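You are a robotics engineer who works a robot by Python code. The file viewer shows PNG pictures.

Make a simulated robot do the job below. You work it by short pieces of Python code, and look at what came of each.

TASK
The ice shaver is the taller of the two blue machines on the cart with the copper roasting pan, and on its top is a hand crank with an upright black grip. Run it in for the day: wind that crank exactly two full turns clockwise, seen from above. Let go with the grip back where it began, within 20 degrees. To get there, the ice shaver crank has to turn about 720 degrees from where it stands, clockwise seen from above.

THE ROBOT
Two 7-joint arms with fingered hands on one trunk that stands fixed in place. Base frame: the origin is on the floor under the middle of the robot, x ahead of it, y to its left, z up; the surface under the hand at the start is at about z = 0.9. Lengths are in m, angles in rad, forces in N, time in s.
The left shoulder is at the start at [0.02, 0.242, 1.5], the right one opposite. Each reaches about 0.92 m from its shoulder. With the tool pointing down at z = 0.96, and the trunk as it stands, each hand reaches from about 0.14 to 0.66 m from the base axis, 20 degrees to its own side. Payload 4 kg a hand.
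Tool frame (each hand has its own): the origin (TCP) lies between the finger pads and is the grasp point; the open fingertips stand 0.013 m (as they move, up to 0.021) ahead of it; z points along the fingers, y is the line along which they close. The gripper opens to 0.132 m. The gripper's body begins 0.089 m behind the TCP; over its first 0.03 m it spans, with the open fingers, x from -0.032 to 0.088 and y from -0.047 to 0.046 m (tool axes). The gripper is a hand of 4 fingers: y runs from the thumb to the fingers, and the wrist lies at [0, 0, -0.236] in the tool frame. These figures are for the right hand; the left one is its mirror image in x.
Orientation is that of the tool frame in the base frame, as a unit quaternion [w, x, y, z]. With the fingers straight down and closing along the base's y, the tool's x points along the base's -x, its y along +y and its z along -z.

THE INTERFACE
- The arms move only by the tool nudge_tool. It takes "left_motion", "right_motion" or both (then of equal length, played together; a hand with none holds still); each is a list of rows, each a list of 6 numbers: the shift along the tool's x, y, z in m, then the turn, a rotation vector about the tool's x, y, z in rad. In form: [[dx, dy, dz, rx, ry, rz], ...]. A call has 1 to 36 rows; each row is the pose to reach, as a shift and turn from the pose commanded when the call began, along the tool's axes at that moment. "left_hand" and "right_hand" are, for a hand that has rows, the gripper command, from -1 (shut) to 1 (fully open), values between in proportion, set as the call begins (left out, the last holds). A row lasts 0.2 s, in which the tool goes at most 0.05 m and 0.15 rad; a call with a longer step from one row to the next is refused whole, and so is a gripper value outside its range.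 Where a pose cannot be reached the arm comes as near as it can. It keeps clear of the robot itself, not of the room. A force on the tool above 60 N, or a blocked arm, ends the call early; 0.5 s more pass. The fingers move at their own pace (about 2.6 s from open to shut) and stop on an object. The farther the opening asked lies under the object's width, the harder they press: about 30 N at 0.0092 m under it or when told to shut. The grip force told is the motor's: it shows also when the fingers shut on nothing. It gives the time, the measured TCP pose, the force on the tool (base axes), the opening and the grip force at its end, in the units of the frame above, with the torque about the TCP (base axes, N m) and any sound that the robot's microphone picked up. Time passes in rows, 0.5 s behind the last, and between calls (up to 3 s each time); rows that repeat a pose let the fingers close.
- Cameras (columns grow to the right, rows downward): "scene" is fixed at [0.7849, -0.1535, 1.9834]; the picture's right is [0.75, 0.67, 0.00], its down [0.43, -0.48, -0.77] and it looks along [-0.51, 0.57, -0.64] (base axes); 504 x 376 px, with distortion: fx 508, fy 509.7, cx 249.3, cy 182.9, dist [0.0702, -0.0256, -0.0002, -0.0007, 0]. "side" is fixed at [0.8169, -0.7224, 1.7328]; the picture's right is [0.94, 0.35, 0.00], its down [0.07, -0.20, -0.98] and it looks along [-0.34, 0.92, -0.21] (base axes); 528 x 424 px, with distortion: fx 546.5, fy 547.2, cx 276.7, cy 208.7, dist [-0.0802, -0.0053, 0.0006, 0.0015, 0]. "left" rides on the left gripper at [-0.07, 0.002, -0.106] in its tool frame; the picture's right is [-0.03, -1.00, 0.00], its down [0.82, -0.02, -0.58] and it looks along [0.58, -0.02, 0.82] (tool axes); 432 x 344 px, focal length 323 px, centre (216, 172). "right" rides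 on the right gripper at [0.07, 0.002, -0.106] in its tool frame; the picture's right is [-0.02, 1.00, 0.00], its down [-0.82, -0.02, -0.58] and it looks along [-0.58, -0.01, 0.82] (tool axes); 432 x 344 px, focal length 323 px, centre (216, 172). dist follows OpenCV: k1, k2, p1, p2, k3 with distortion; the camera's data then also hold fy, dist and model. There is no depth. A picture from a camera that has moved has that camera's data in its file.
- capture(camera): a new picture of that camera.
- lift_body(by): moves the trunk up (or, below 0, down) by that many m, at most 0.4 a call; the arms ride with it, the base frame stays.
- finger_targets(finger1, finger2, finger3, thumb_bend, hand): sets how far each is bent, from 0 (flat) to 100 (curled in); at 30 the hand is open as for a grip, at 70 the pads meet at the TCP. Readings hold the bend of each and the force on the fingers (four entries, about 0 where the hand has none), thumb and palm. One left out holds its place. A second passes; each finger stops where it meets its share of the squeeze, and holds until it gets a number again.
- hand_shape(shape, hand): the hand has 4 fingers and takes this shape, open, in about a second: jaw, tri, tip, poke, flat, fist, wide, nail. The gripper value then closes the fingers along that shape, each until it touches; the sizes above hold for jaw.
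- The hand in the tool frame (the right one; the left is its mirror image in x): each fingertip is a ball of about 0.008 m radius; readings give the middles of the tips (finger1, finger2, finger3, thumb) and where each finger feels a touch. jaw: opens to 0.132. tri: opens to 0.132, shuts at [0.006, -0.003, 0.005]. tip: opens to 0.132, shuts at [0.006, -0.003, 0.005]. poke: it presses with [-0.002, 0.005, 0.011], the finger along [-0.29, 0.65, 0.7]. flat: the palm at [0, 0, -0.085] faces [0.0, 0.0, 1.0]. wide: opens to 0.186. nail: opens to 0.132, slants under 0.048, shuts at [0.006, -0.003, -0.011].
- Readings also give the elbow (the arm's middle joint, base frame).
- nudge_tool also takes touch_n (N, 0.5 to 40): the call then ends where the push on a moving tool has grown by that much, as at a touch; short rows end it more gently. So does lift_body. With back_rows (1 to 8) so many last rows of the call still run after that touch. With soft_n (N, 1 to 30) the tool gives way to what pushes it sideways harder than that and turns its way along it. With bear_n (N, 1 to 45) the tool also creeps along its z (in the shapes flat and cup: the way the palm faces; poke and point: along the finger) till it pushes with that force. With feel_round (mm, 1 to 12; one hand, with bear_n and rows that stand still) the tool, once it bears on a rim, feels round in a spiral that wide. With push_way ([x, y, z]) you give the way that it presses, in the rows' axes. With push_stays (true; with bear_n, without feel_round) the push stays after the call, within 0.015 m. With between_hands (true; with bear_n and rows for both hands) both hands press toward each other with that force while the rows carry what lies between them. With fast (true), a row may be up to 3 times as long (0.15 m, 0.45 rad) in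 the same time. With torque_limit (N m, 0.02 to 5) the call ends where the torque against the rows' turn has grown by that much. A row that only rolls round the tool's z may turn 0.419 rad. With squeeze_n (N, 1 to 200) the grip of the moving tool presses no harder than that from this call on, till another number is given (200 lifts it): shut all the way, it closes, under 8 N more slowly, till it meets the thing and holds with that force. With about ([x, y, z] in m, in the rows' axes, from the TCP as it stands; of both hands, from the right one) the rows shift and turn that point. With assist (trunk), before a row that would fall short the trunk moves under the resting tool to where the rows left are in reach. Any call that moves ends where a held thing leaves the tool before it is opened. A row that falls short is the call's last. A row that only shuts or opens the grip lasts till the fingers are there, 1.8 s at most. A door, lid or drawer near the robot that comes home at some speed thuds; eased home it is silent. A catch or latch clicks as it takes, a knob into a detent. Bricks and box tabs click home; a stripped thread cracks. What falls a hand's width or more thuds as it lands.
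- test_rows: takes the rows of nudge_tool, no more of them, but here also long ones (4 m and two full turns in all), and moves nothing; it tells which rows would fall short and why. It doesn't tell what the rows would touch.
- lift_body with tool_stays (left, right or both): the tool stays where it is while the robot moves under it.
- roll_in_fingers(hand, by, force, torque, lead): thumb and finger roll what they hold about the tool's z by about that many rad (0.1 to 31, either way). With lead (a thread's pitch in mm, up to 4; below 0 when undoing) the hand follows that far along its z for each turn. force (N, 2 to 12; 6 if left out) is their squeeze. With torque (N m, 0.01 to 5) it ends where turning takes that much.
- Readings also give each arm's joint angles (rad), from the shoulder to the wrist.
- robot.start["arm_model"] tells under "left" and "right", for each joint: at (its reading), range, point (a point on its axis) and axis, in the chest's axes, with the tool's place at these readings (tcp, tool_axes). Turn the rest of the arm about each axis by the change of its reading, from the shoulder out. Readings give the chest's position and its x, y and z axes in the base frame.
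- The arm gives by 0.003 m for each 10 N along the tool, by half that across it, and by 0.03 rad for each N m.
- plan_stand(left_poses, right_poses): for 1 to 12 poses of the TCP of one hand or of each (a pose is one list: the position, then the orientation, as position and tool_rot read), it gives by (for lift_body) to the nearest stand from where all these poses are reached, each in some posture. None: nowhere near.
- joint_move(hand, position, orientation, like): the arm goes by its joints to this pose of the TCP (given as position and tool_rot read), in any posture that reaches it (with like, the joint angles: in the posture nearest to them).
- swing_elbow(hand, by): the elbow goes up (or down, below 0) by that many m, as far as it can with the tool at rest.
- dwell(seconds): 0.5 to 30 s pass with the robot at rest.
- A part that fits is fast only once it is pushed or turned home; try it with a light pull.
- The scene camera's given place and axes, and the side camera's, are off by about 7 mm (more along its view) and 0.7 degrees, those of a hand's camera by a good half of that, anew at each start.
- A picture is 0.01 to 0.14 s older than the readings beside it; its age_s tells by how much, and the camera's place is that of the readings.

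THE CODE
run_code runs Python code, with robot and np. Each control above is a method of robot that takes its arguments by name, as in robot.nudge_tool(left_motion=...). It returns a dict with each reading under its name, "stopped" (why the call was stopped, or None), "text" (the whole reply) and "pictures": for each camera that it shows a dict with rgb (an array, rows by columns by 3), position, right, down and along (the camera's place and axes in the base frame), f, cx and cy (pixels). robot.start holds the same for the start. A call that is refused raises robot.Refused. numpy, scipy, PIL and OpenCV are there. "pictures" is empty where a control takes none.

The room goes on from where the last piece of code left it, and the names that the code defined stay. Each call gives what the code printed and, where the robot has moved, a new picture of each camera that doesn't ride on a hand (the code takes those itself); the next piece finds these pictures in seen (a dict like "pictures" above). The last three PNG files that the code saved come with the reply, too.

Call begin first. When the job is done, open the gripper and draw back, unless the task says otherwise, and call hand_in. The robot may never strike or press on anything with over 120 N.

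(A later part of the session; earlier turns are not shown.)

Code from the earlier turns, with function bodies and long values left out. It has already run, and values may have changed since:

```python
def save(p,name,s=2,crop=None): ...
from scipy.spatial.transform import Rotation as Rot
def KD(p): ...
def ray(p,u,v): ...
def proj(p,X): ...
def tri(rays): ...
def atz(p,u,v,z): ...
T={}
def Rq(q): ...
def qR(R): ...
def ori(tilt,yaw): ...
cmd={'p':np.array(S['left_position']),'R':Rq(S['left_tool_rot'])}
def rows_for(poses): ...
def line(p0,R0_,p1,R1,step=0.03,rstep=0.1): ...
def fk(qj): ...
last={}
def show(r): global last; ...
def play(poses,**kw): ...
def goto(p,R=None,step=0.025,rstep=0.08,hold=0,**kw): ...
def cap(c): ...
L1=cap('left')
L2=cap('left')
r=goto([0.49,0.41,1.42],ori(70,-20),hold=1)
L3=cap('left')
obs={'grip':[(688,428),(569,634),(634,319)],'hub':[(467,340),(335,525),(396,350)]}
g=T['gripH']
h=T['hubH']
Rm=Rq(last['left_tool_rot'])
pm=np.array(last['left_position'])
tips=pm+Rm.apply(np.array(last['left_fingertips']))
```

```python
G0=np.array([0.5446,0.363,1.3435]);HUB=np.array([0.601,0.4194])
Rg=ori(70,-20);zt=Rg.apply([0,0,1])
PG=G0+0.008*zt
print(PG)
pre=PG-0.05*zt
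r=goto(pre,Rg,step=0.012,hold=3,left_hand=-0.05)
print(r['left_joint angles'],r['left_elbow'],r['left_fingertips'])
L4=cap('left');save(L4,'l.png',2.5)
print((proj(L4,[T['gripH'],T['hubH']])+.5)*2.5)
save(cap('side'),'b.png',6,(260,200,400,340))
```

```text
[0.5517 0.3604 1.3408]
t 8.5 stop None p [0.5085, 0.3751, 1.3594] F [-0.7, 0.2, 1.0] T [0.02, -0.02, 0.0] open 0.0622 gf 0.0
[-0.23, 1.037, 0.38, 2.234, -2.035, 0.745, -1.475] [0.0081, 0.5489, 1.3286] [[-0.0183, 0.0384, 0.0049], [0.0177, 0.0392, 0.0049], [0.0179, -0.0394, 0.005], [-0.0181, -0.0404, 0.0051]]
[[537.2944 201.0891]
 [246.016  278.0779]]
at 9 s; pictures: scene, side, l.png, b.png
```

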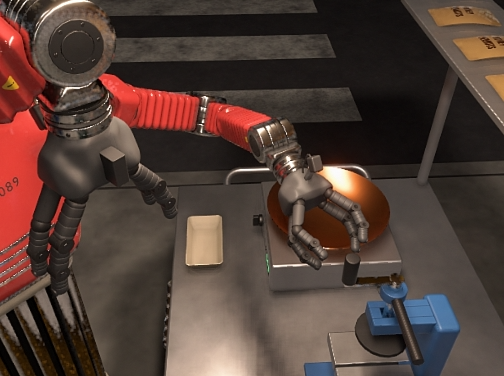

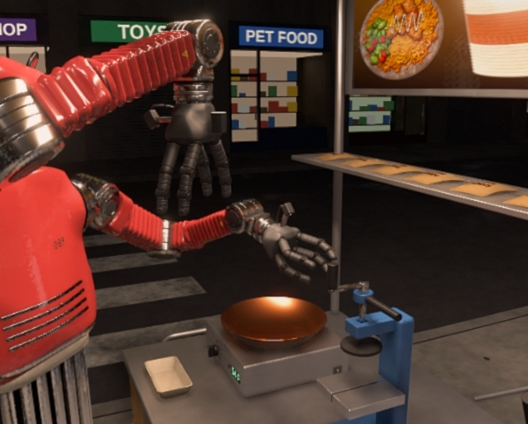

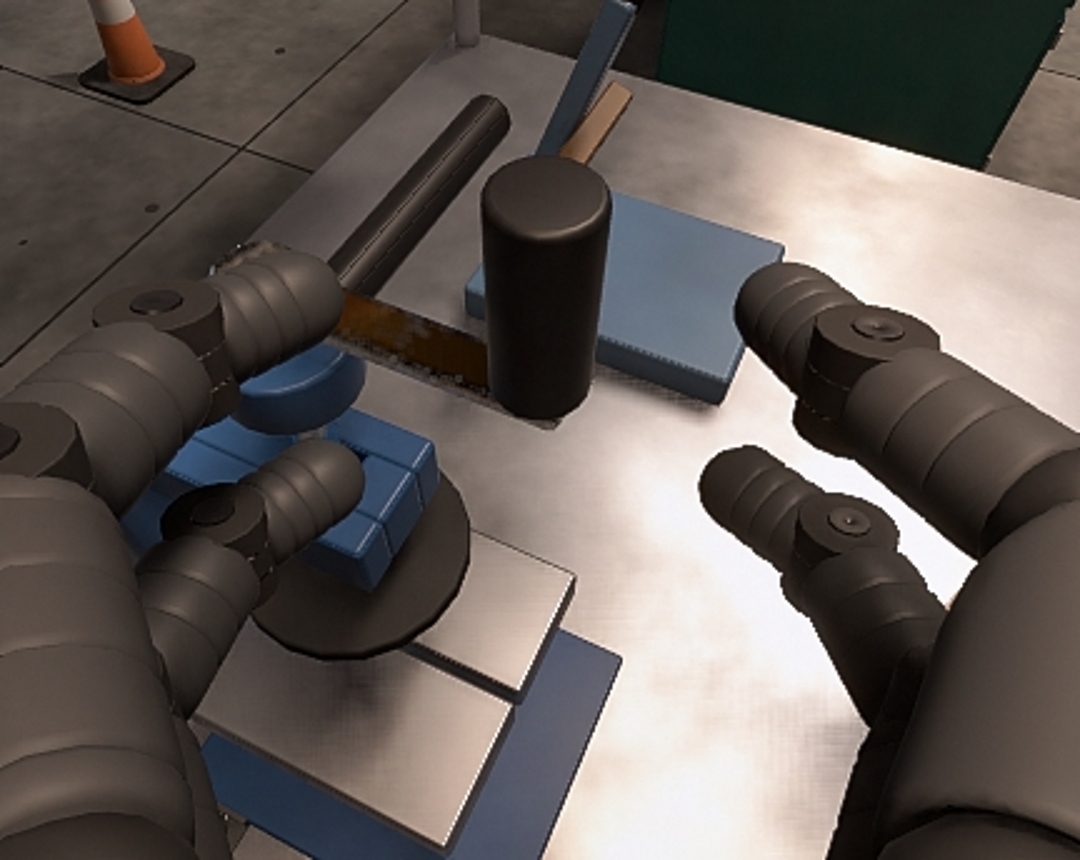

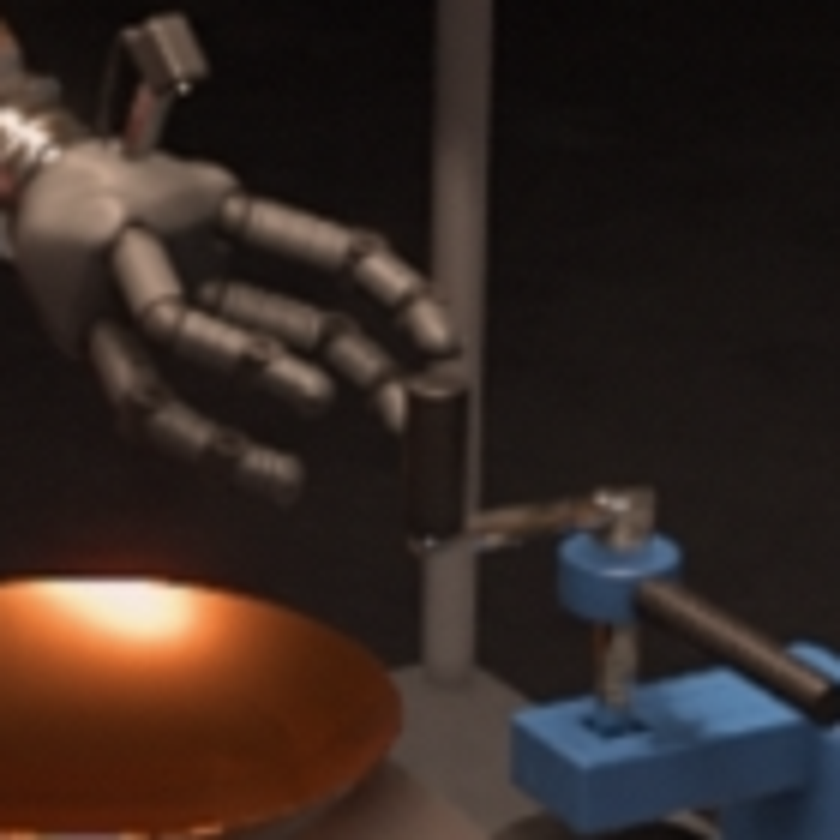

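```python
from scipy.optimize import least_squares
Rm=Rq(last['left_tool_rot']);pm=np.array(last['left_position'])
tips4=pm+Rm.apply(np.array(last['left_fingertips']))
print((proj(L4,tips4)+.5)*2.5)
def projc(L,X,dc):
    B=np.array([L['right'],L['down'],L['along']])
    Xc=(np.atleast_2d(X)-L['position'])@B.T-dc[:3]
    Xc=Rot.from_rotvec(dc[3:]).apply(Xc)
    return (np.c_[Xc[:,0]/Xc[:,2]*L['f']+L['cx'],Xc[:,1]/Xc[:,2]*L['f']+L['cy']]+.5)*2.5
tipobs=np.array([(288,300),(322,485),(742,487),(787,313)])
gobs=obs['grip']+[(546,196)]
def res(v):
    dc=v[:6];r_=list(dc[:3]/0.004)+list(dc[3:]/0.007)
    for L,o in zip((L1,L2,L3,L4),gobs): r_+=list((projc(L,v[6:9],dc)[0]-o)/3)
    for L,o in zip((L1,L2,L3),obs['hub']): r_+=list((projc(L,v[9:12],dc)[0]-o)/3)
    r_+=list(((projc(L4,tips4,dc)-tipobs)/5).ravel())
    return np.array(r_)
s=least_squares(res,np.r_[np.zeros(6),T['gripH'],T['hubH']])
print(s.x,np.round(s.fun,1));DC=s.x[:6]
```

```text
[[284.1295 280.0268]
 [312.5977 471.8152]
 [763.8108 480.9593]
 [814.7148 292.6155]]
[ 0.0005 -0.0016 -0.0073 -0.0026 -0.007  -0.0035  0.5444  0.3604  1.3734
  0.602   0.4174  1.3179] [ 0.1 -0.4 -1.8 -0.4 -1.  -0.5  0.6  0.4 -0.3 -0.3  1.2 -0.9 -0.9  0.6
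 -0.1  0.8 -0.3 -0.6  0.3 -0.1  0.3  0.3 -1.3 -0.7  0.5  0.3  0.5 -0.2]
at 9 s; pictures: none, as the robot has not moved
```

```python
G0=np.array([0.5445,0.3615,1.345]);HUB=np.array([0.6012,0.4183])
PG=G0+0.003*zt
r=goto(PG,Rg,step=0.008,hold=1,touch_n=4)
L5=cap('left');save(L5,'l.png',2.5)
save(cap('side'),'b.png',6,(260,200,400,340))
save(cap('scene'),'a.png',6,(280,180,430,330))
```

```text
t 10.7 stop None p [0.5491, 0.3604, 1.3458] F [-1.0, -1.0, -0.4] T [-0.02, 0.03, 0.0] open 0.0622 gf 0.1
at 11 s; pictures: scene, side, l.png, b.png, a.png
```

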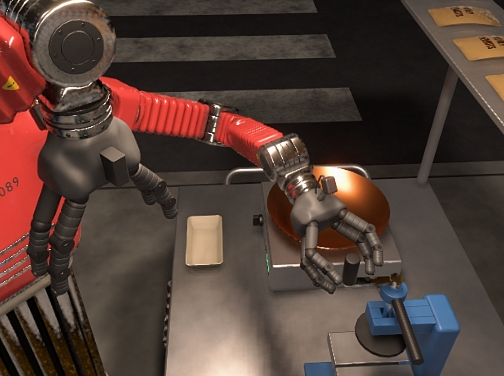

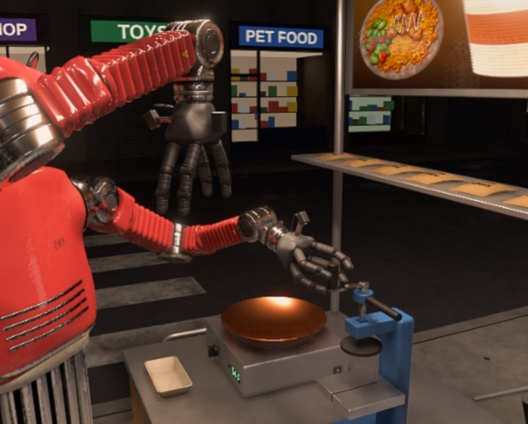

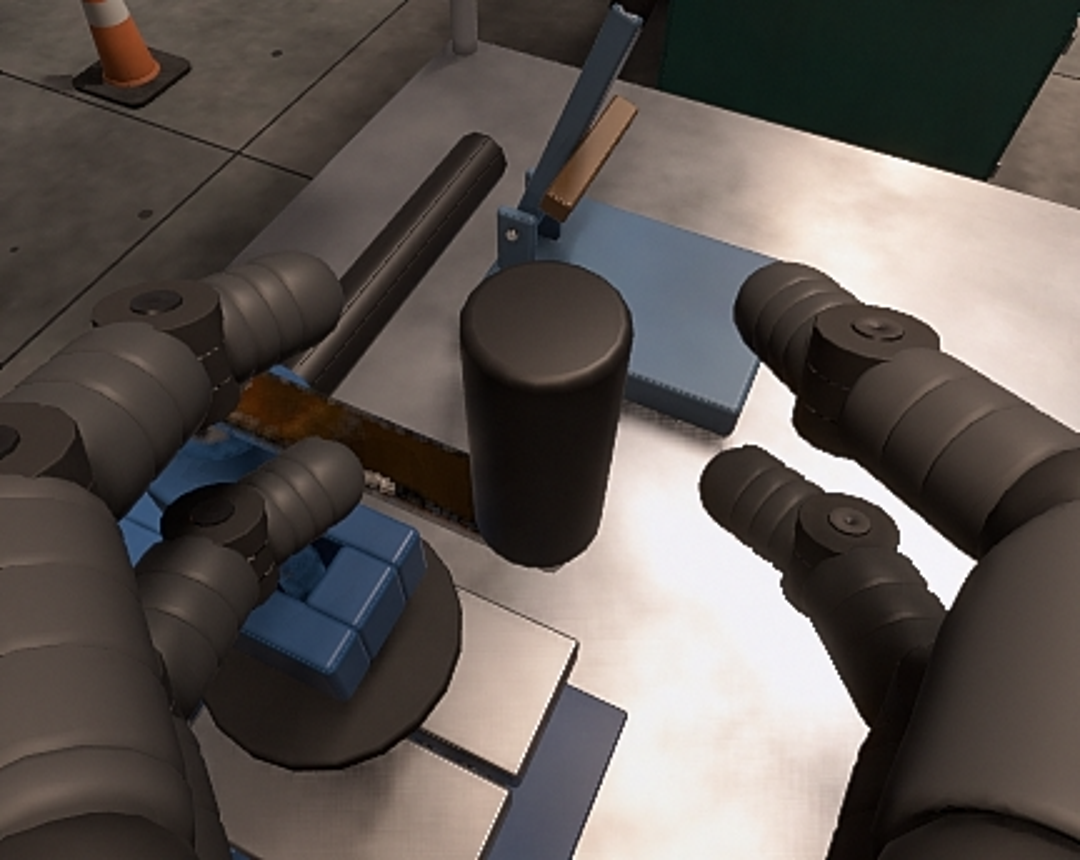

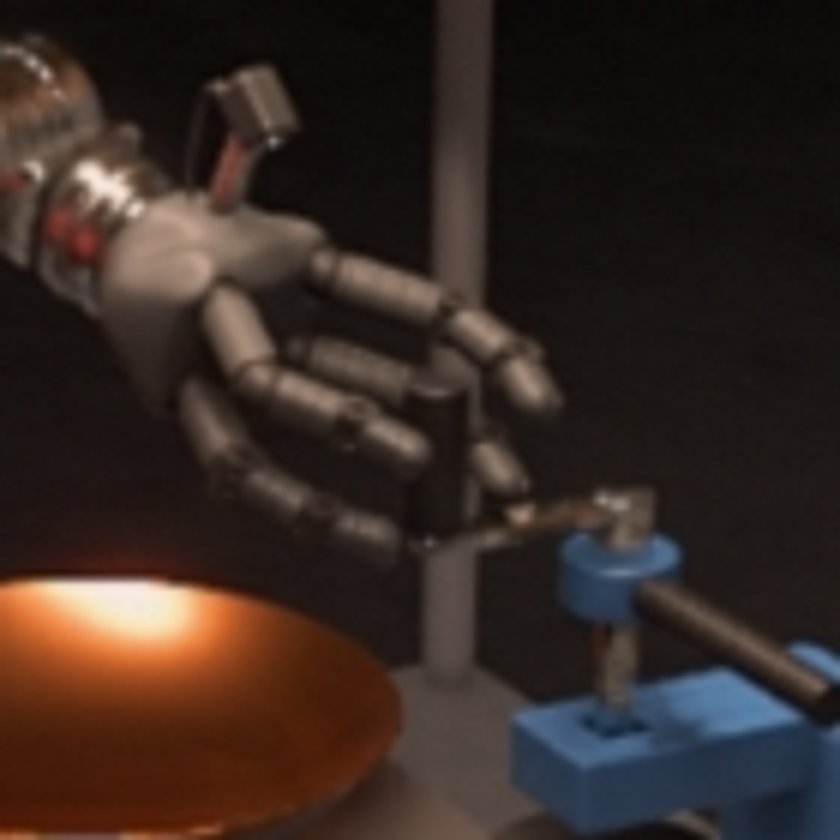

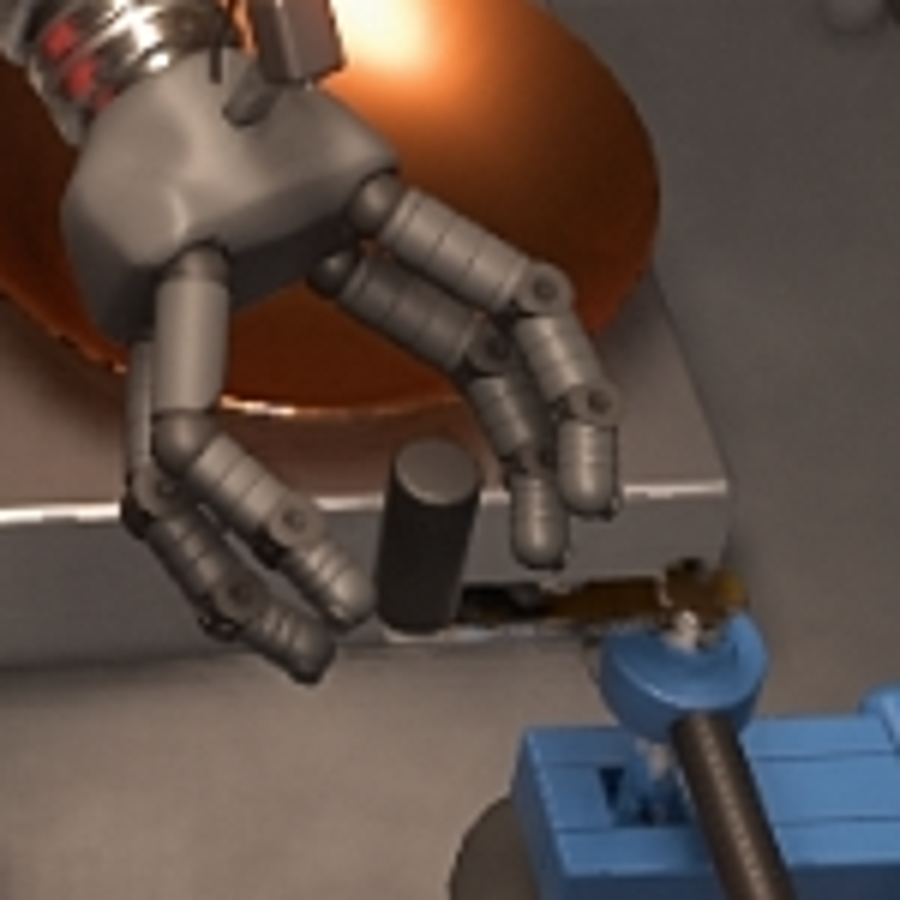

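```python
Rg=ori(78,-20);zt=Rg.apply([0,0,1])
PG=G0-0.001*zt
r=goto(PG,Rg,step=0.008,rstep=0.04,hold=1,touch_n=4)
off=PG-G0
poses=[(np.r_[HUB+0.08*np.array([np.cos(a),np.sin(a)]),G0[2]]+off,Rg) for a in np.radians(225)-np.linspace(0,4*np.pi,33)[1:]]
print(robot.test_rows(left_motion=rows_for(poses))['text'])
r=play([(cmd['p'],cmd['R'])]*8,left_hand=-1,squeeze_n=15)
print(r['text'])
L6=cap('left');save(L6,'l.png',2.5)
save(cap('side'),'b.png',6,(260,200,400,340))
save(cap('scene'),'a.png',6,(280,180,430,330))
```

```text
t 11.9 stop None p [0.5437, 0.3606, 1.3473] F [-0.7, 1.1, -0.2] T [0.0, -0.01, 0.01] open 0.0622 gf 0.2
every row is in reach
left fingertips at the last pose, as now bent (base frame): [[0.565, 0.395, 1.363], [0.558, 0.398, 1.328], [0.532, 0.325, 1.328], [0.538, 0.321, 1.363]]
t 15.1 stop None p [0.5453, 0.3598, 1.3459] F [2.8, -0.4, 1.7] T [0.03, 0.07, -0.03] open 0.0155 gf 15.0
clock: 15.1
left_position: [0.5453, 0.3598, 1.3459]
left_tool_rot: [0.618, 0.137, 0.767, -0.109]
left_force: [2.8, -0.4, 1.7]
left_mean force: [0.93, -0.23, 0.19]
left_torque: [0.03, 0.07, -0.03]
left_opening: 0.0155
left_grip_force: 15.0
left_shape: jaw
left_bend: [67.0, 65.0, 65.0, 65.0]
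left_finger forces: [12.1, 14.9, 15.1, 0.0, 11.5, 0.0]
left_fingertips: [[-0.0179, 0.0138, 0.0043], [0.0187, 0.0176, 0.0053], [0.0177, -0.0164, 0.0045], [-0.0182, -0.0142, 0.0048]]
left_touch: [[-0.0184, 0.0107, 0.0027], [0.0189, 0.0118, 0.0053], [0.0183, -0.0118, 0.0051], [-0.018, -0.01, 0.0011]]
left_joint angles: [-0.105, 0.958, 0.185, 2.152, -2.157, 0.574, -1.496]
left_elbow: [0.0287, 0.5342, 1.2985]
right_position: [0.3961, 0.0435, 1.5683]
right_tool_rot: [-0.001, 0.001, 1.0, 0.0]
right_force: [-0.6, 1.4, 0.7]
right_mean force: [-0.1, 0.12, 0.03]
right_torque: [0.0, 0.03, -0.02]
right_opening: 0.1318
right_grip_force: 0.0
right_shape: jaw
right_bend: [30.0, 30.0, 30.0, 30.0]
right_finger forces: [0.1, 0.1, 0.0, 0.1, 0.1, 0.1]
right_fingertips: [[0.0177, 0.0734, 0.0049], [-0.0178, 0.0732, 0.0042], [-0.018, -0.0745, 0.0052], [0.0175, -0.0739, 0.0063]]
right_joint angles: [2.131, 0.119, -1.396, 1.386, 2.1, -1.878, -0.171]
right_elbow: [0.3174, -0.2557, 1.6911]
left joints allow a turn about the tool's z of: [2.443, -5.411]
trunk travel left (down, up): [-0.725, 0.03]
chest position: [0.0009, 0.0008, 1.4974]
chest axes: [[1.0, -0.0001, -0.0012], [0.0001, 1.0, 0.0], [0.0012, 0.0, 1.0]]
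at 15 s; pictures: scene, side, l.png, b.png, a.png
```

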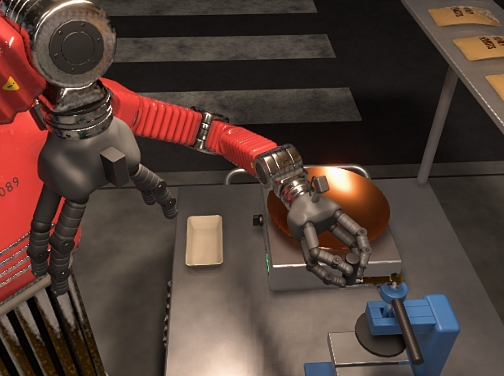

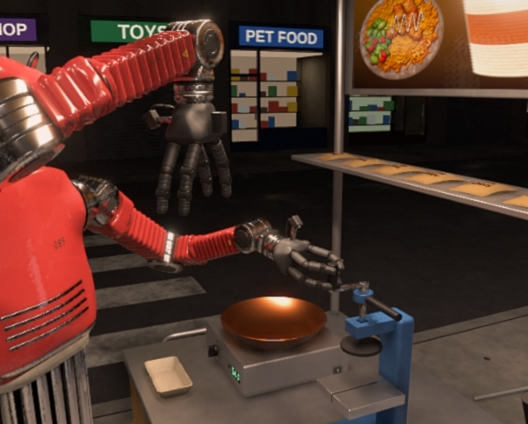

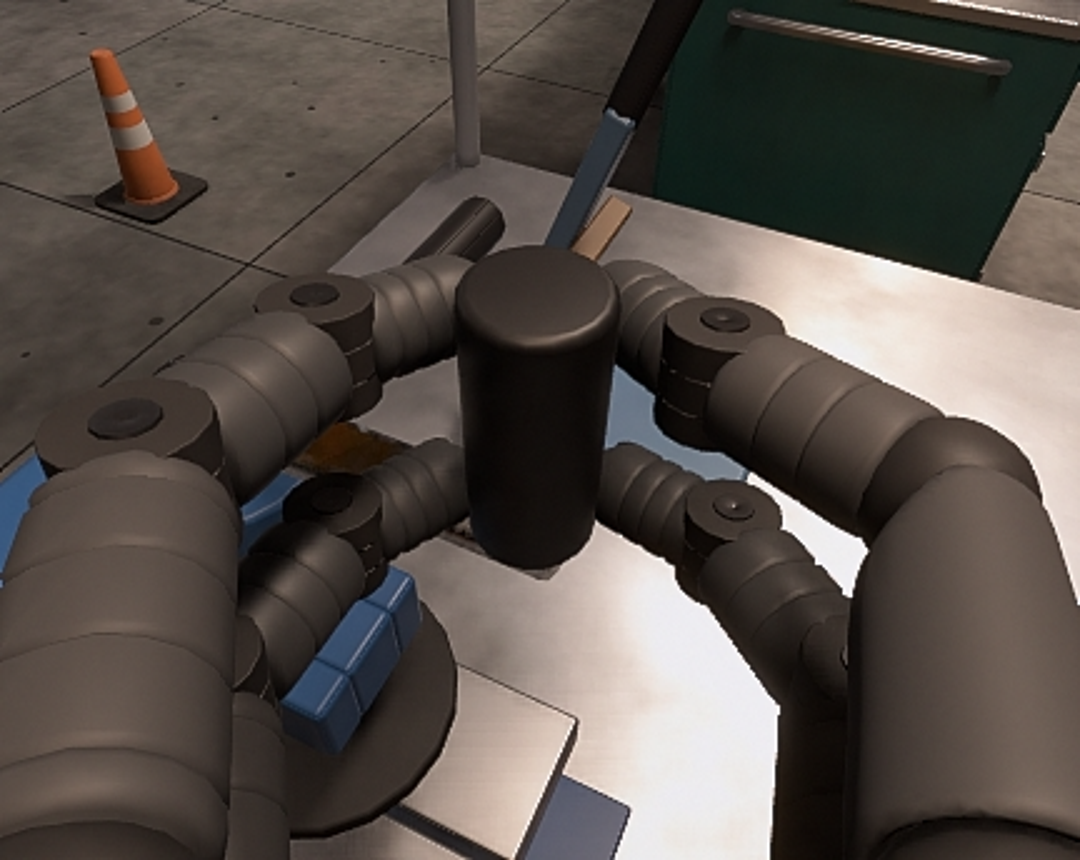

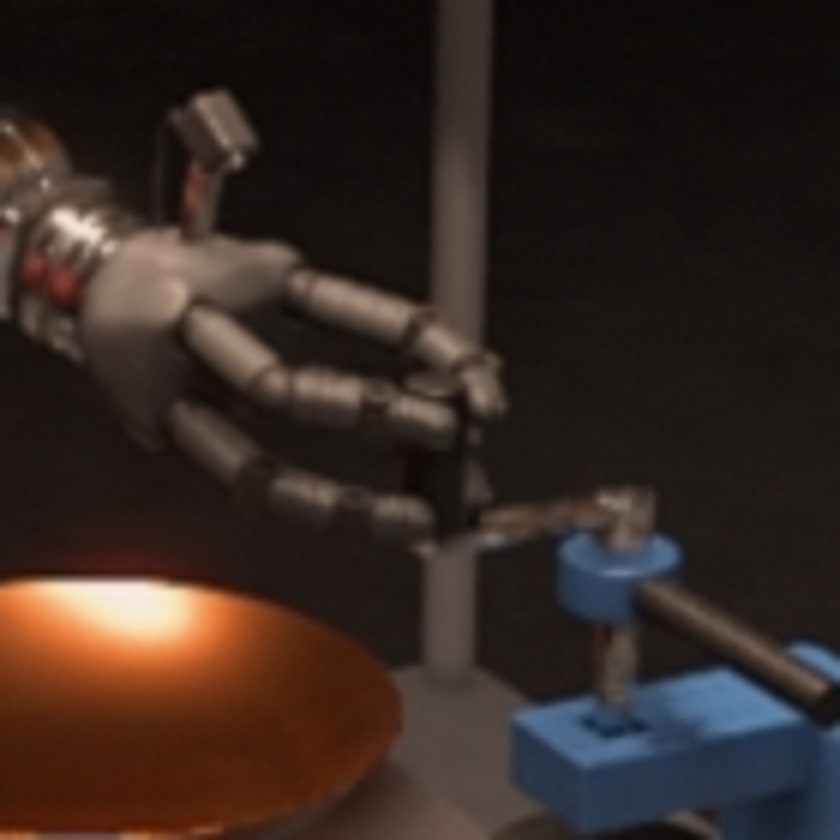

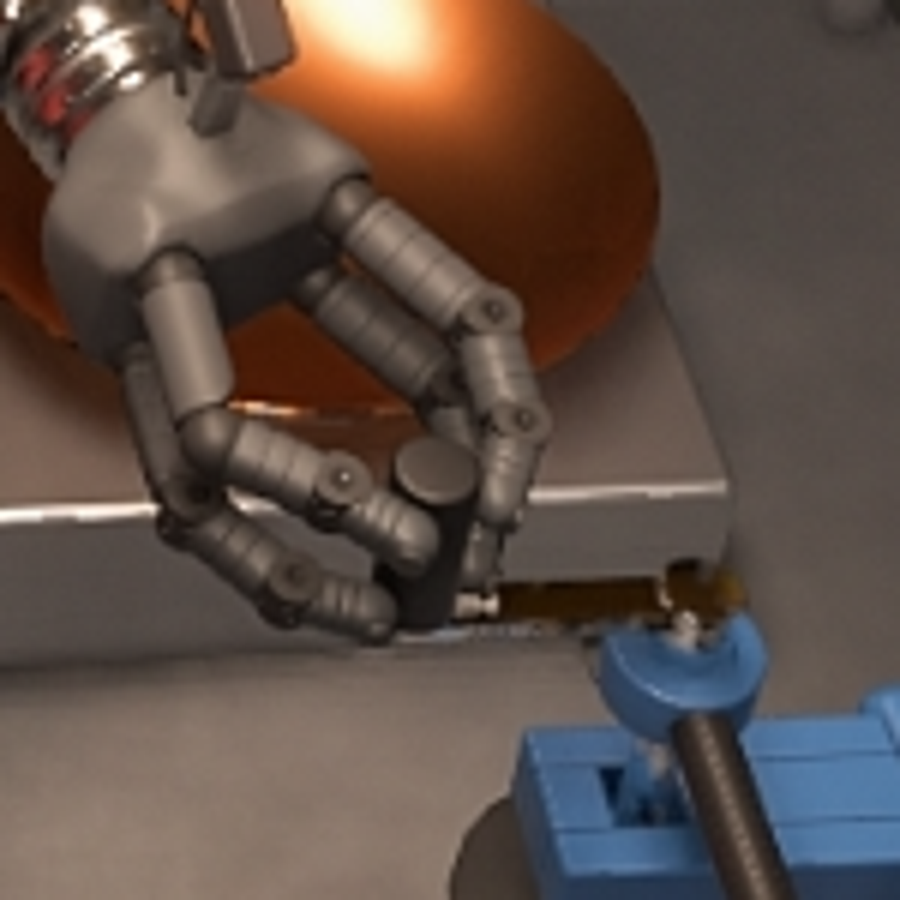

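```python
PS=cmd['p'].copy()
A0=np.arctan2(*(G0[:2]-HUB)[::-1]);RR=np.linalg.norm(G0[:2]-HUB);print(np.degrees(A0),RR)
CT=PS[:2]-RR*np.array([np.cos(A0),np.sin(A0)])
def cp(d):
    a=A0-np.radians(d); return np.r_[CT+RR*np.array([np.cos(a),np.sin(a)]),PS[2]]
done=0.;log=[]
def wind(to,st=4,**kw):
    global done
    n=int(np.ceil(abs(to-done)/st))
    ps=[(cp(d),Rg) for d in np.linspace(done,to,n+1)[1:]]
    r=play(ps+[ps[-1]]*2,**kw)
    pm=np.array(r['left_position']);a=np.arctan2(*(pm[:2]-CT)[::-1])
    dm=to+((np.degrees(A0-a)-to+180)%360-180)
    done=to if r['stopped'] is None else dm
    F=np.array(r.get('left_mean force',r['left_force']));er=np.array([np.cos(a),np.sin(a),0]);et=np.array([np.sin(a),-np.cos(a),0])
    print('  deg %.1f Fr %.1f Ft %.1f Fz %.1f rad %.4f'%(dm,F@er,F@et,F[2],np.linalg.norm(pm[:2]-CT)),r['left_finger forces'],r.get('left_touch'),[l for l in r['text'].split('\n') if 'sound' in l or 'heard' in l])
    log.append((dm,F,pm));return r
r=wind(15,3,touch_n=15)
if r['stopped'] is None: r=wind(30,3,touch_n=15)
save(cap('left'),'l.png',2)
save(cap('scene'),'a.png',5,(280,180,450,330))
```

```text
-134.94951915005495 0.08025665081474556
t 16.8 stop None p [0.5335, 0.3752, 1.3476] F [2.4, -3.3, 0.3] T [0.12, 0.21, -0.28] open 0.016 gf 15.3
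  deg 12.0 Fr 0.2 Ft -5.0 Fz 1.0 rad 0.0797 [14.9, 16.3, 16.8, 0.0, 8.8, 0.1] [[-0.018, 0.0109, 0.0021], [0.0187, 0.0129, 0.0046], [0.0195, -0.0096, 0.0026], [-0.0176, -0.0094, 0.0005]] []
t 18.7 stop None p [0.5285, 0.3967, 1.3466] F [9.5, -0.1, 0.9] T [0.0, 0.05, -0.17] open 0.014 gf 14.5
  deg 28.1 Fr -8.8 Ft -4.0 Fz 0.7 rad 0.0751 [12.1, 15.5, 10.5, 0.0, 7.2, 0.0] [[-0.018, 0.0097, -0.0007], [0.0191, 0.0125, 0.0031], [0.0187, -0.0091, 0.0011], [-0.018, -0.0091, -0.0045]] []
at 19 s; pictures: scene, side, l.png, a.png
```

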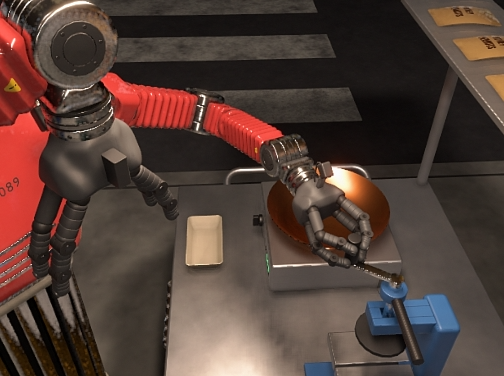

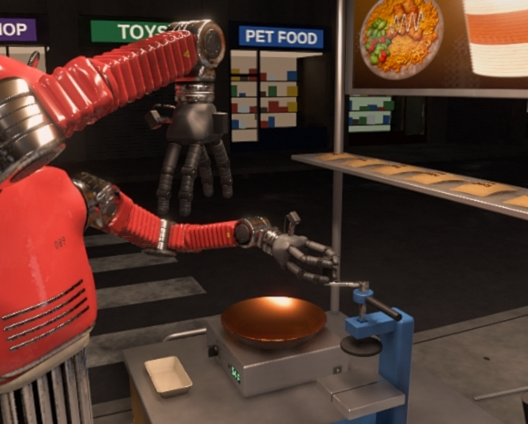

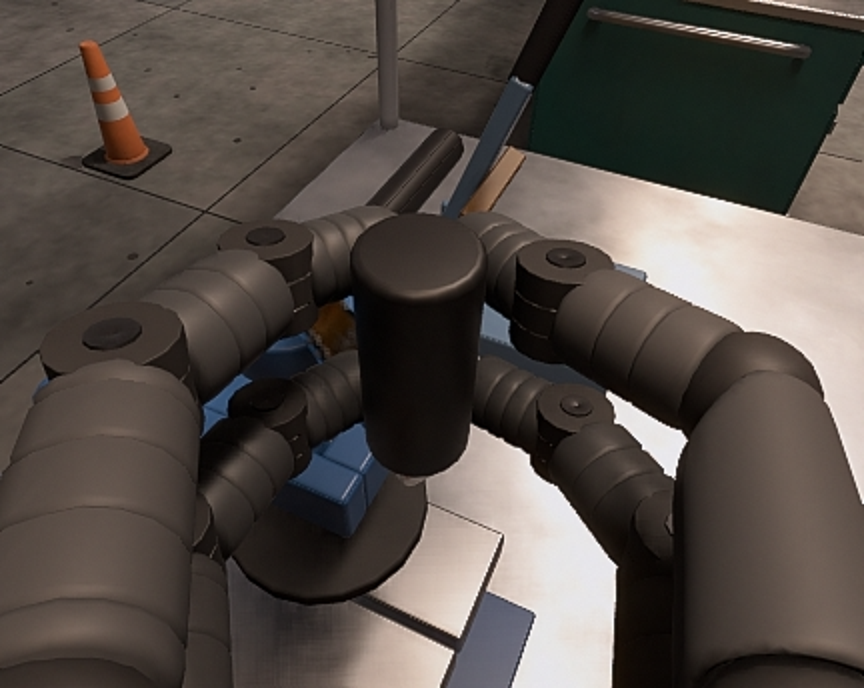

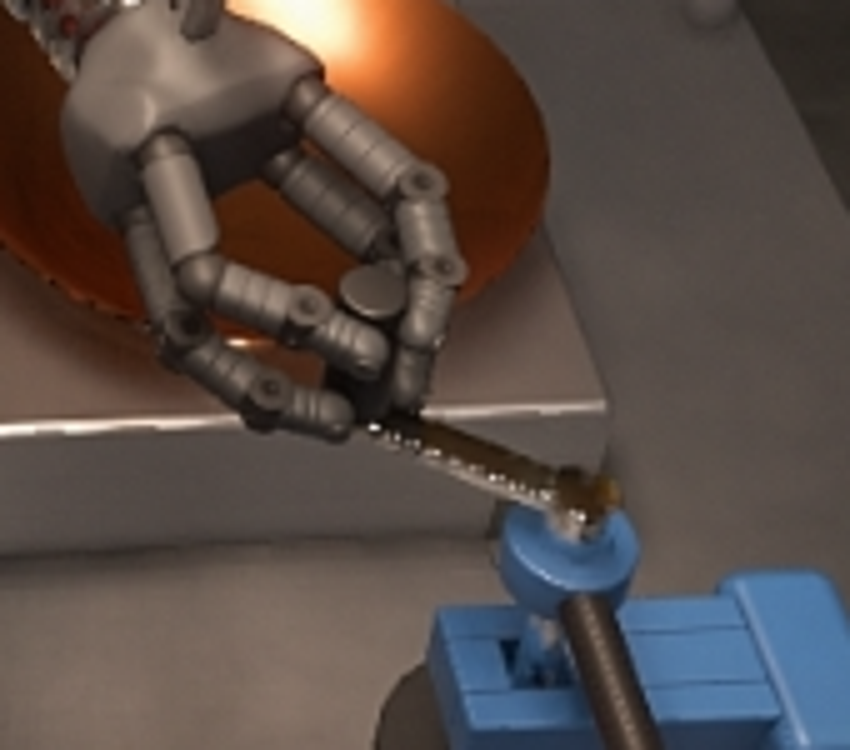

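```python
r=play([(cmd['p'],cmd['R'])]*5,left_hand=-0.25)
L7=cap('left');save(L7,'l.png',2.5)
save(cap('scene'),'a.png',5,(280,180,450,330))
def gpos(d):
    a=A0-np.radians(d); return np.r_[CT+RR*np.array([np.cos(a),np.sin(a)]),G0[2]]
for d in (25,30,35):
    g=gpos(d);print(d,projc(L7,[[g[0],g[1],1.3734]],DC))
print('L6',projc(L6,[[0.5444,0.3604,1.3734]],DC),'L5',projc(L5,[[0.5444,0.3604,1.3734]],DC),CT,PS)
for y0,y1 in [(5,-55),(0,-45),(10,-50)]:
    st=y0-y1;poses=[]
    for d in np.arange(30,390,st):
        poses+=[(gpos(d),ori(78,y0)),(gpos(d+st/2),ori(78,y0-st/2)),(gpos(d+st),ori(78,y1))]
    try: print(y0,y1,robot.test_rows(left_motion=rows_for(poses))['text'])
    except robot.Refused as e: print(e)
```

```text
t 22.3 stop None p [0.5289, 0.3966, 1.3471] F [0.3, 0.6, 0.2] T [-0.03, -0.03, 0.04] open 0.0495 gf 0.3
25 [[581.6785 307.6239]]
30 [[542.8328 326.7641]]
35 [[499.2612 344.4791]]
L6 [[537.2074 296.3815]] L5 [[550.0157 319.484 ]] [0.6003 0.4186] [0.5436 0.3618 1.3452]
5 -55 left hand would fall short: row 13, 16 (row 13: joint 5 at its end (1 is at the shoulder); short by 0.0 m and 0.07 rad; another posture of the arm reaches the last pose; with assist the robot looks for a place from which the rows are in reach)
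left fingertips at the last pose, as now bent (base frame): [[0.554, 0.408, 1.363], [0.55, 0.415, 1.328], [0.497, 0.378, 1.328], [0.501, 0.371, 1.363]]
0 -45 every row is in reach
left fingertips at the last pose, as now bent (base frame): [[0.552, 0.414, 1.363], [0.547, 0.419, 1.328], [0.501, 0.374, 1.328], [0.506, 0.368, 1.363]]
10 -50 left hand would fall short: row 13, 14, 16 (row 13: joint 5 at its end (1 is at the shoulder); short by 0.0 m and 0.14 rad; another posture of the arm reaches the last pose; with assist the robot looks for a place from which the rows are in reach)
left fingertips at the last pose, as now bent (base frame): [[0.553, 0.411, 1.363], [0.548, 0.417, 1.328], [0.499, 0.376, 1.328], [0.503, 0.369, 1.363]]
at 22 s; pictures: scene, side, l.png, a.png
```

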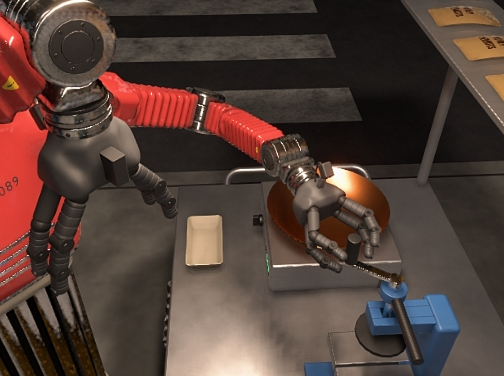

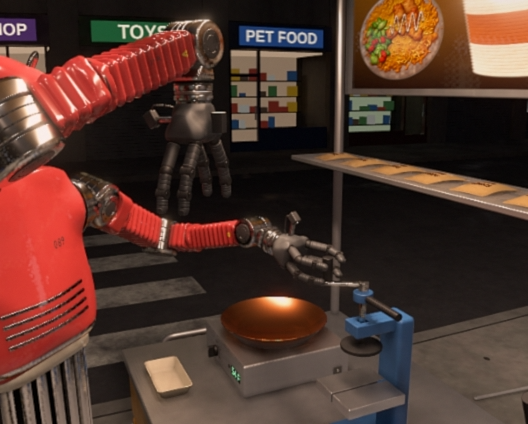

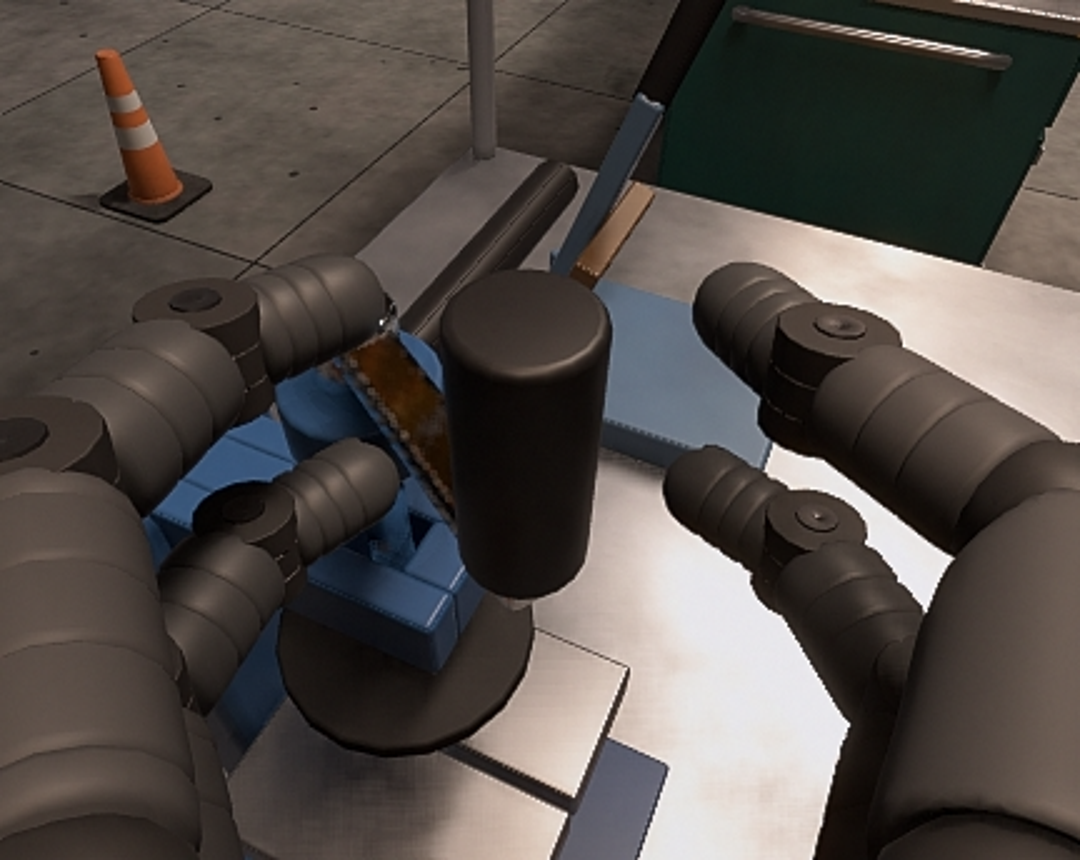

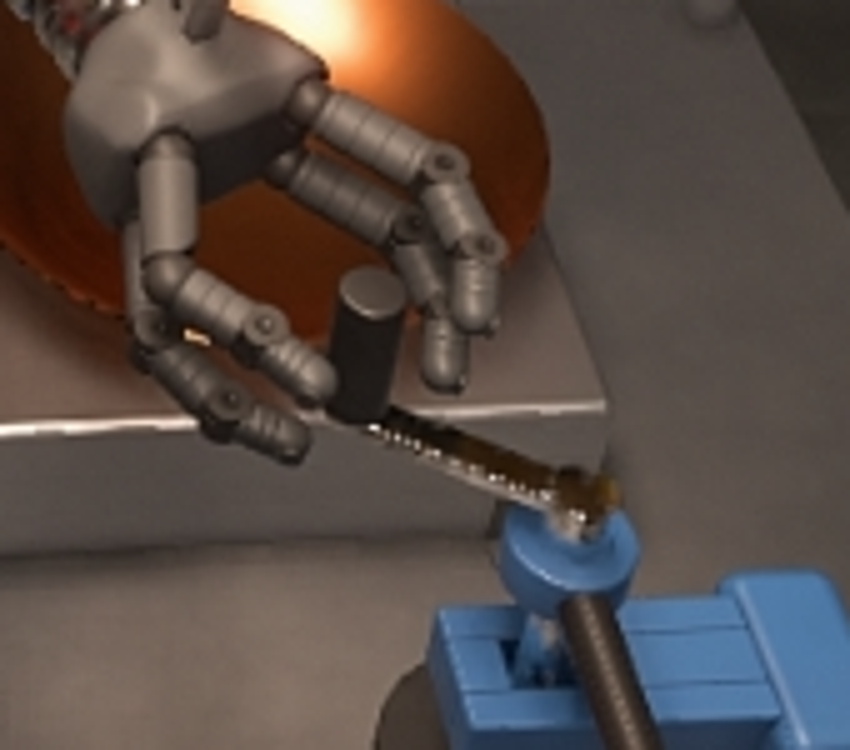

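```python
def sync(r=None):
    r=r or last
    cmd['p']=np.array(r['left_position']);cmd['R']=Rq(r['left_tool_rot'])
def perr():
    return np.array(last['left_position'])-cmd['p'],(Rq(last['left_tool_rot'])*cmd['R'].inv()).as_rotvec()
TILT=78
def hpose(d,yaw):
    R=ori(TILT,yaw);return gpos(d)-0.001*R.apply([0,0,1]),R
def ang(p,near):
    a=np.arctan2(*(np.array(p)[:2]-CT)[::-1]);return near+((np.degrees(A0-a)-near+180)%360-180)
def rep(r,near):
    pm=np.array(r['left_position']);a=np.arctan2(*(pm[:2]-CT)[::-1])
    F=np.array(r.get('left_mean force',r['left_force']));er=np.array([np.cos(a),np.sin(a),0]);et=np.array([np.sin(a),-np.cos(a),0])
    print('   deg %.1f Fr %.1f Ft %.1f Fz %.1f'%(ang(pm,near),F@er,F@et,F[2]),'err',*perr(),'j',r['left_joint angles'])
    print('   ff',r['left_finger forces'],r.get('left_touch'),[l for l in r['text'].split('\n') if 'sound' in l or 'hear' in l or 'short' in l])
done=31.5
sync()
p,R=hpose(done,-3)
r=goto(p,R,step=0.006,rstep=0.06,hold=2);rep(r,done)
save(cap('left'),'l0.png',2)
print(robot.test_rows(left_motion=rows_for([hpose(done+s,-3-s) for s in (15,30,45)]))['text'])
```

```text
t 24.2 stop None p [0.5157, 0.4005, 1.344] F [0.3, -0.5, -0.7] T [0.02, 0.02, 0.04] open 0.0495 gf 0.1
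   deg 32.9 Fr -0.2 Ft 0.1 Fz -0.1 err [-0.0056  0.0006 -0.0012] [-0.0018 -0.0053  0.0099] j [-0.155, 0.681, 0.316, 2.318, -2.616, 0.834, -1.272]
   ff [0.1, 0.1, 0.0, 0.0, 0.0, 0.0] None []
every row is in reach
left fingertips at the last pose, as now bent (base frame): [[0.554, 0.477, 1.361], [0.549, 0.483, 1.326], [0.502, 0.439, 1.326], [0.506, 0.433, 1.361]]
at 24 s; pictures: scene, side, l0.png
```

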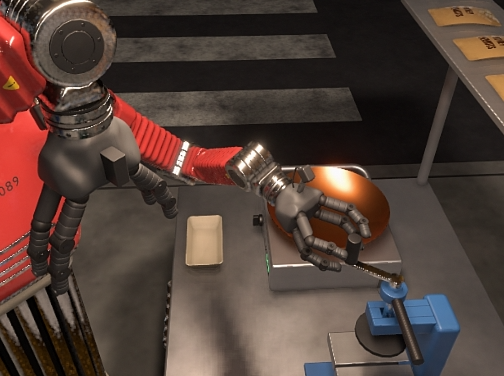

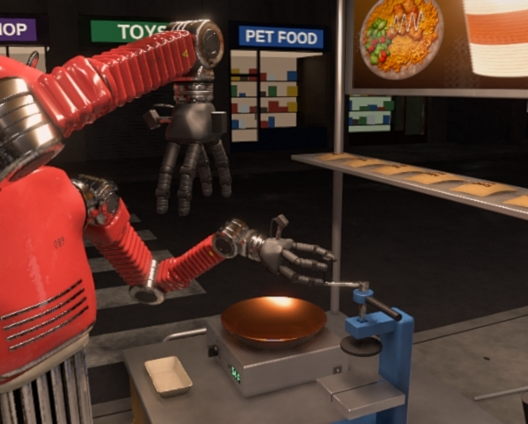

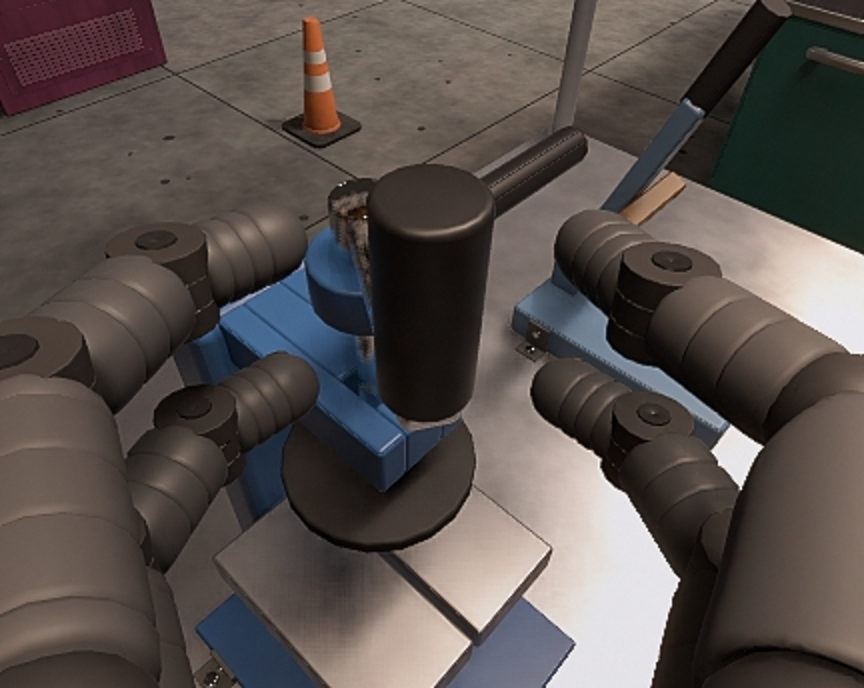

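```python
import re,ast
def qcmd():
    t=robot.test_rows(left_motion=[[0,0,0,0,0,0]])['text']
    W=np.array(ast.literal_eval(re.search(r'\(base frame\): (\[\[.*\]\])',t).group(1)))
    Lc=np.array(last['left_fingertips'])
    R,_=Rot.align_vectors(W-W.mean(0),Lc-Lc.mean(0))
    return W.mean(0)-R.apply(Lc.mean(0)),R
pc,Rc=qcmd();print(pc,cmd['p'],last['left_position'],(Rc*cmd['R'].inv()).as_rotvec())
cmd['p']=pc
r=goto(*hpose(done,-3),step=0.003,hold=2);rep(r,done)
pc,Rc=qcmd();print(pc,cmd['p'],(Rc*cmd['R'].inv()).as_rotvec())
r=play([(cmd['p'],cmd['R'])]*6,left_hand=-1,squeeze_n=12);rep(r,done)
save(cap('left'),'l0.png',2)
```

```text
[0.5155 0.4004 1.3442] [0.5213 0.3999 1.3452] [0.5157, 0.4005, 1.344] [ 0.0087 -0.0275  0.0094]
t 25.1 stop None p [0.5215, 0.3996, 1.3448] F [0.3, 0.4, 0.0] T [-0.02, 0.0, -0.01] open 0.0495 gf 0.1
   deg 31.5 Fr -0.3 Ft 0.4 Fz 0.3 err [ 0.0002 -0.0003 -0.0004] [-0.0018 -0.0053  0.0099] j [-0.131, 0.682, 0.298, 2.302, -2.621, 0.838, -1.271]
   ff [0.0, 0.1, 0.0, 0.1, 0.0, 0.0] None []
[0.5212 0.4005 1.3451] [0.5213 0.3999 1.3452] [ 0.0078 -0.0412  0.0017]
t 27.9 stop None p [0.5233, 0.3978, 1.3439] F [2.0, -0.7, -0.2] T [0.03, 0.1, 0.02] open 0.0186 gf 11.9
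   deg 29.9 Fr -0.8 Ft -0.6 Fz 0.1 err [ 0.002  -0.0021 -0.0013] [-0.0017 -0.0012  0.0099] j [-0.127, 0.684, 0.297, 2.302, -2.621, 0.84, -1.271]
   ff [8.6, 10.4, 9.7, 0.1, 9.6, 0.1] [[-0.0172, 0.0109, 0.0012], [0.0181, 0.0125, 0.004], [0.019, -0.0109, 0.0043], [-0.0173, -0.0093, 0.0024]] []
at 28 s; pictures: scene, side, l0.png
```

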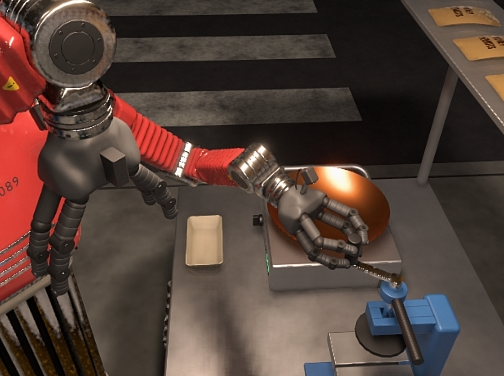

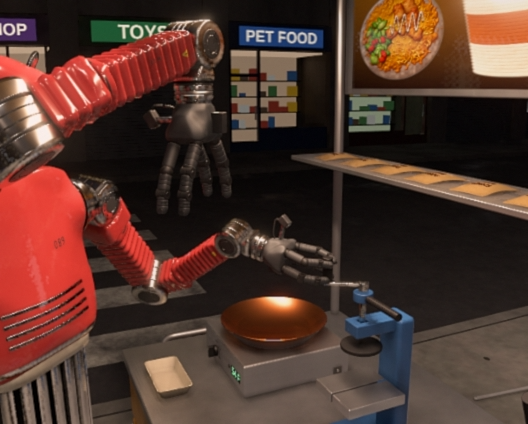

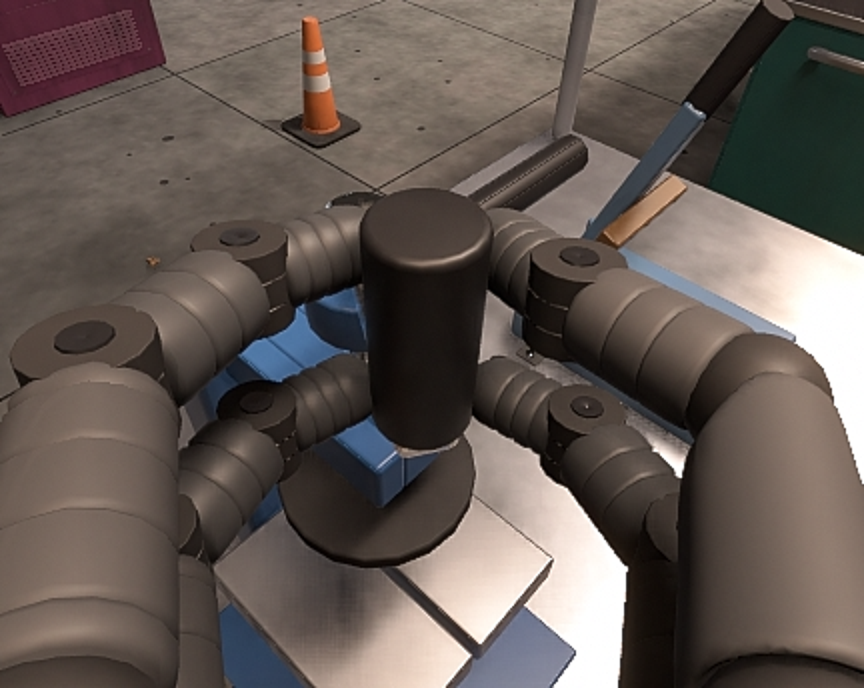

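```python
def turn(to,y0,st=3.0):
    global done
    n=int(np.ceil((to-done)/st))
    ps=[hpose(d,y0-(d-done)) for d in np.linspace(done,to,n+1)[1:]]
    r=play(ps+[ps[-1]]*2,touch_n=20)
    done=to if r['stopped'] is None else ang(r['left_position'],to)
    rep(r,done);return r
r=turn(76.5,-3)
save(cap('left'),'l0.png',2)
save(cap('scene'),'a.png',5,(280,170,470,330))
```

```text
t 31.5 stop None p [0.5326, 0.4596, 1.3452] F [5.8, -3.1, 0.2] T [0.12, 0.04, 0.0] open 0.0184 gf 12.3
   deg 76.2 Fr -5.7 Ft -0.9 Fz 0.2 err [ 0.0014 -0.0016 -0.    ] [-0.0035 -0.005   0.0051] j [0.063, 1.077, 0.206, 1.515, -0.888, 1.059, -2.768]
   ff [9.4, 11.2, 9.4, 0.0, 9.5, 0.0] [[-0.0188, 0.0114, 0.0022], [0.0179, 0.013, 0.0043], [0.0186, -0.0105, 0.0049], [-0.0178, -0.0092, 0.0032]] []
at 32 s; pictures: scene, side, l0.png, a.png
```

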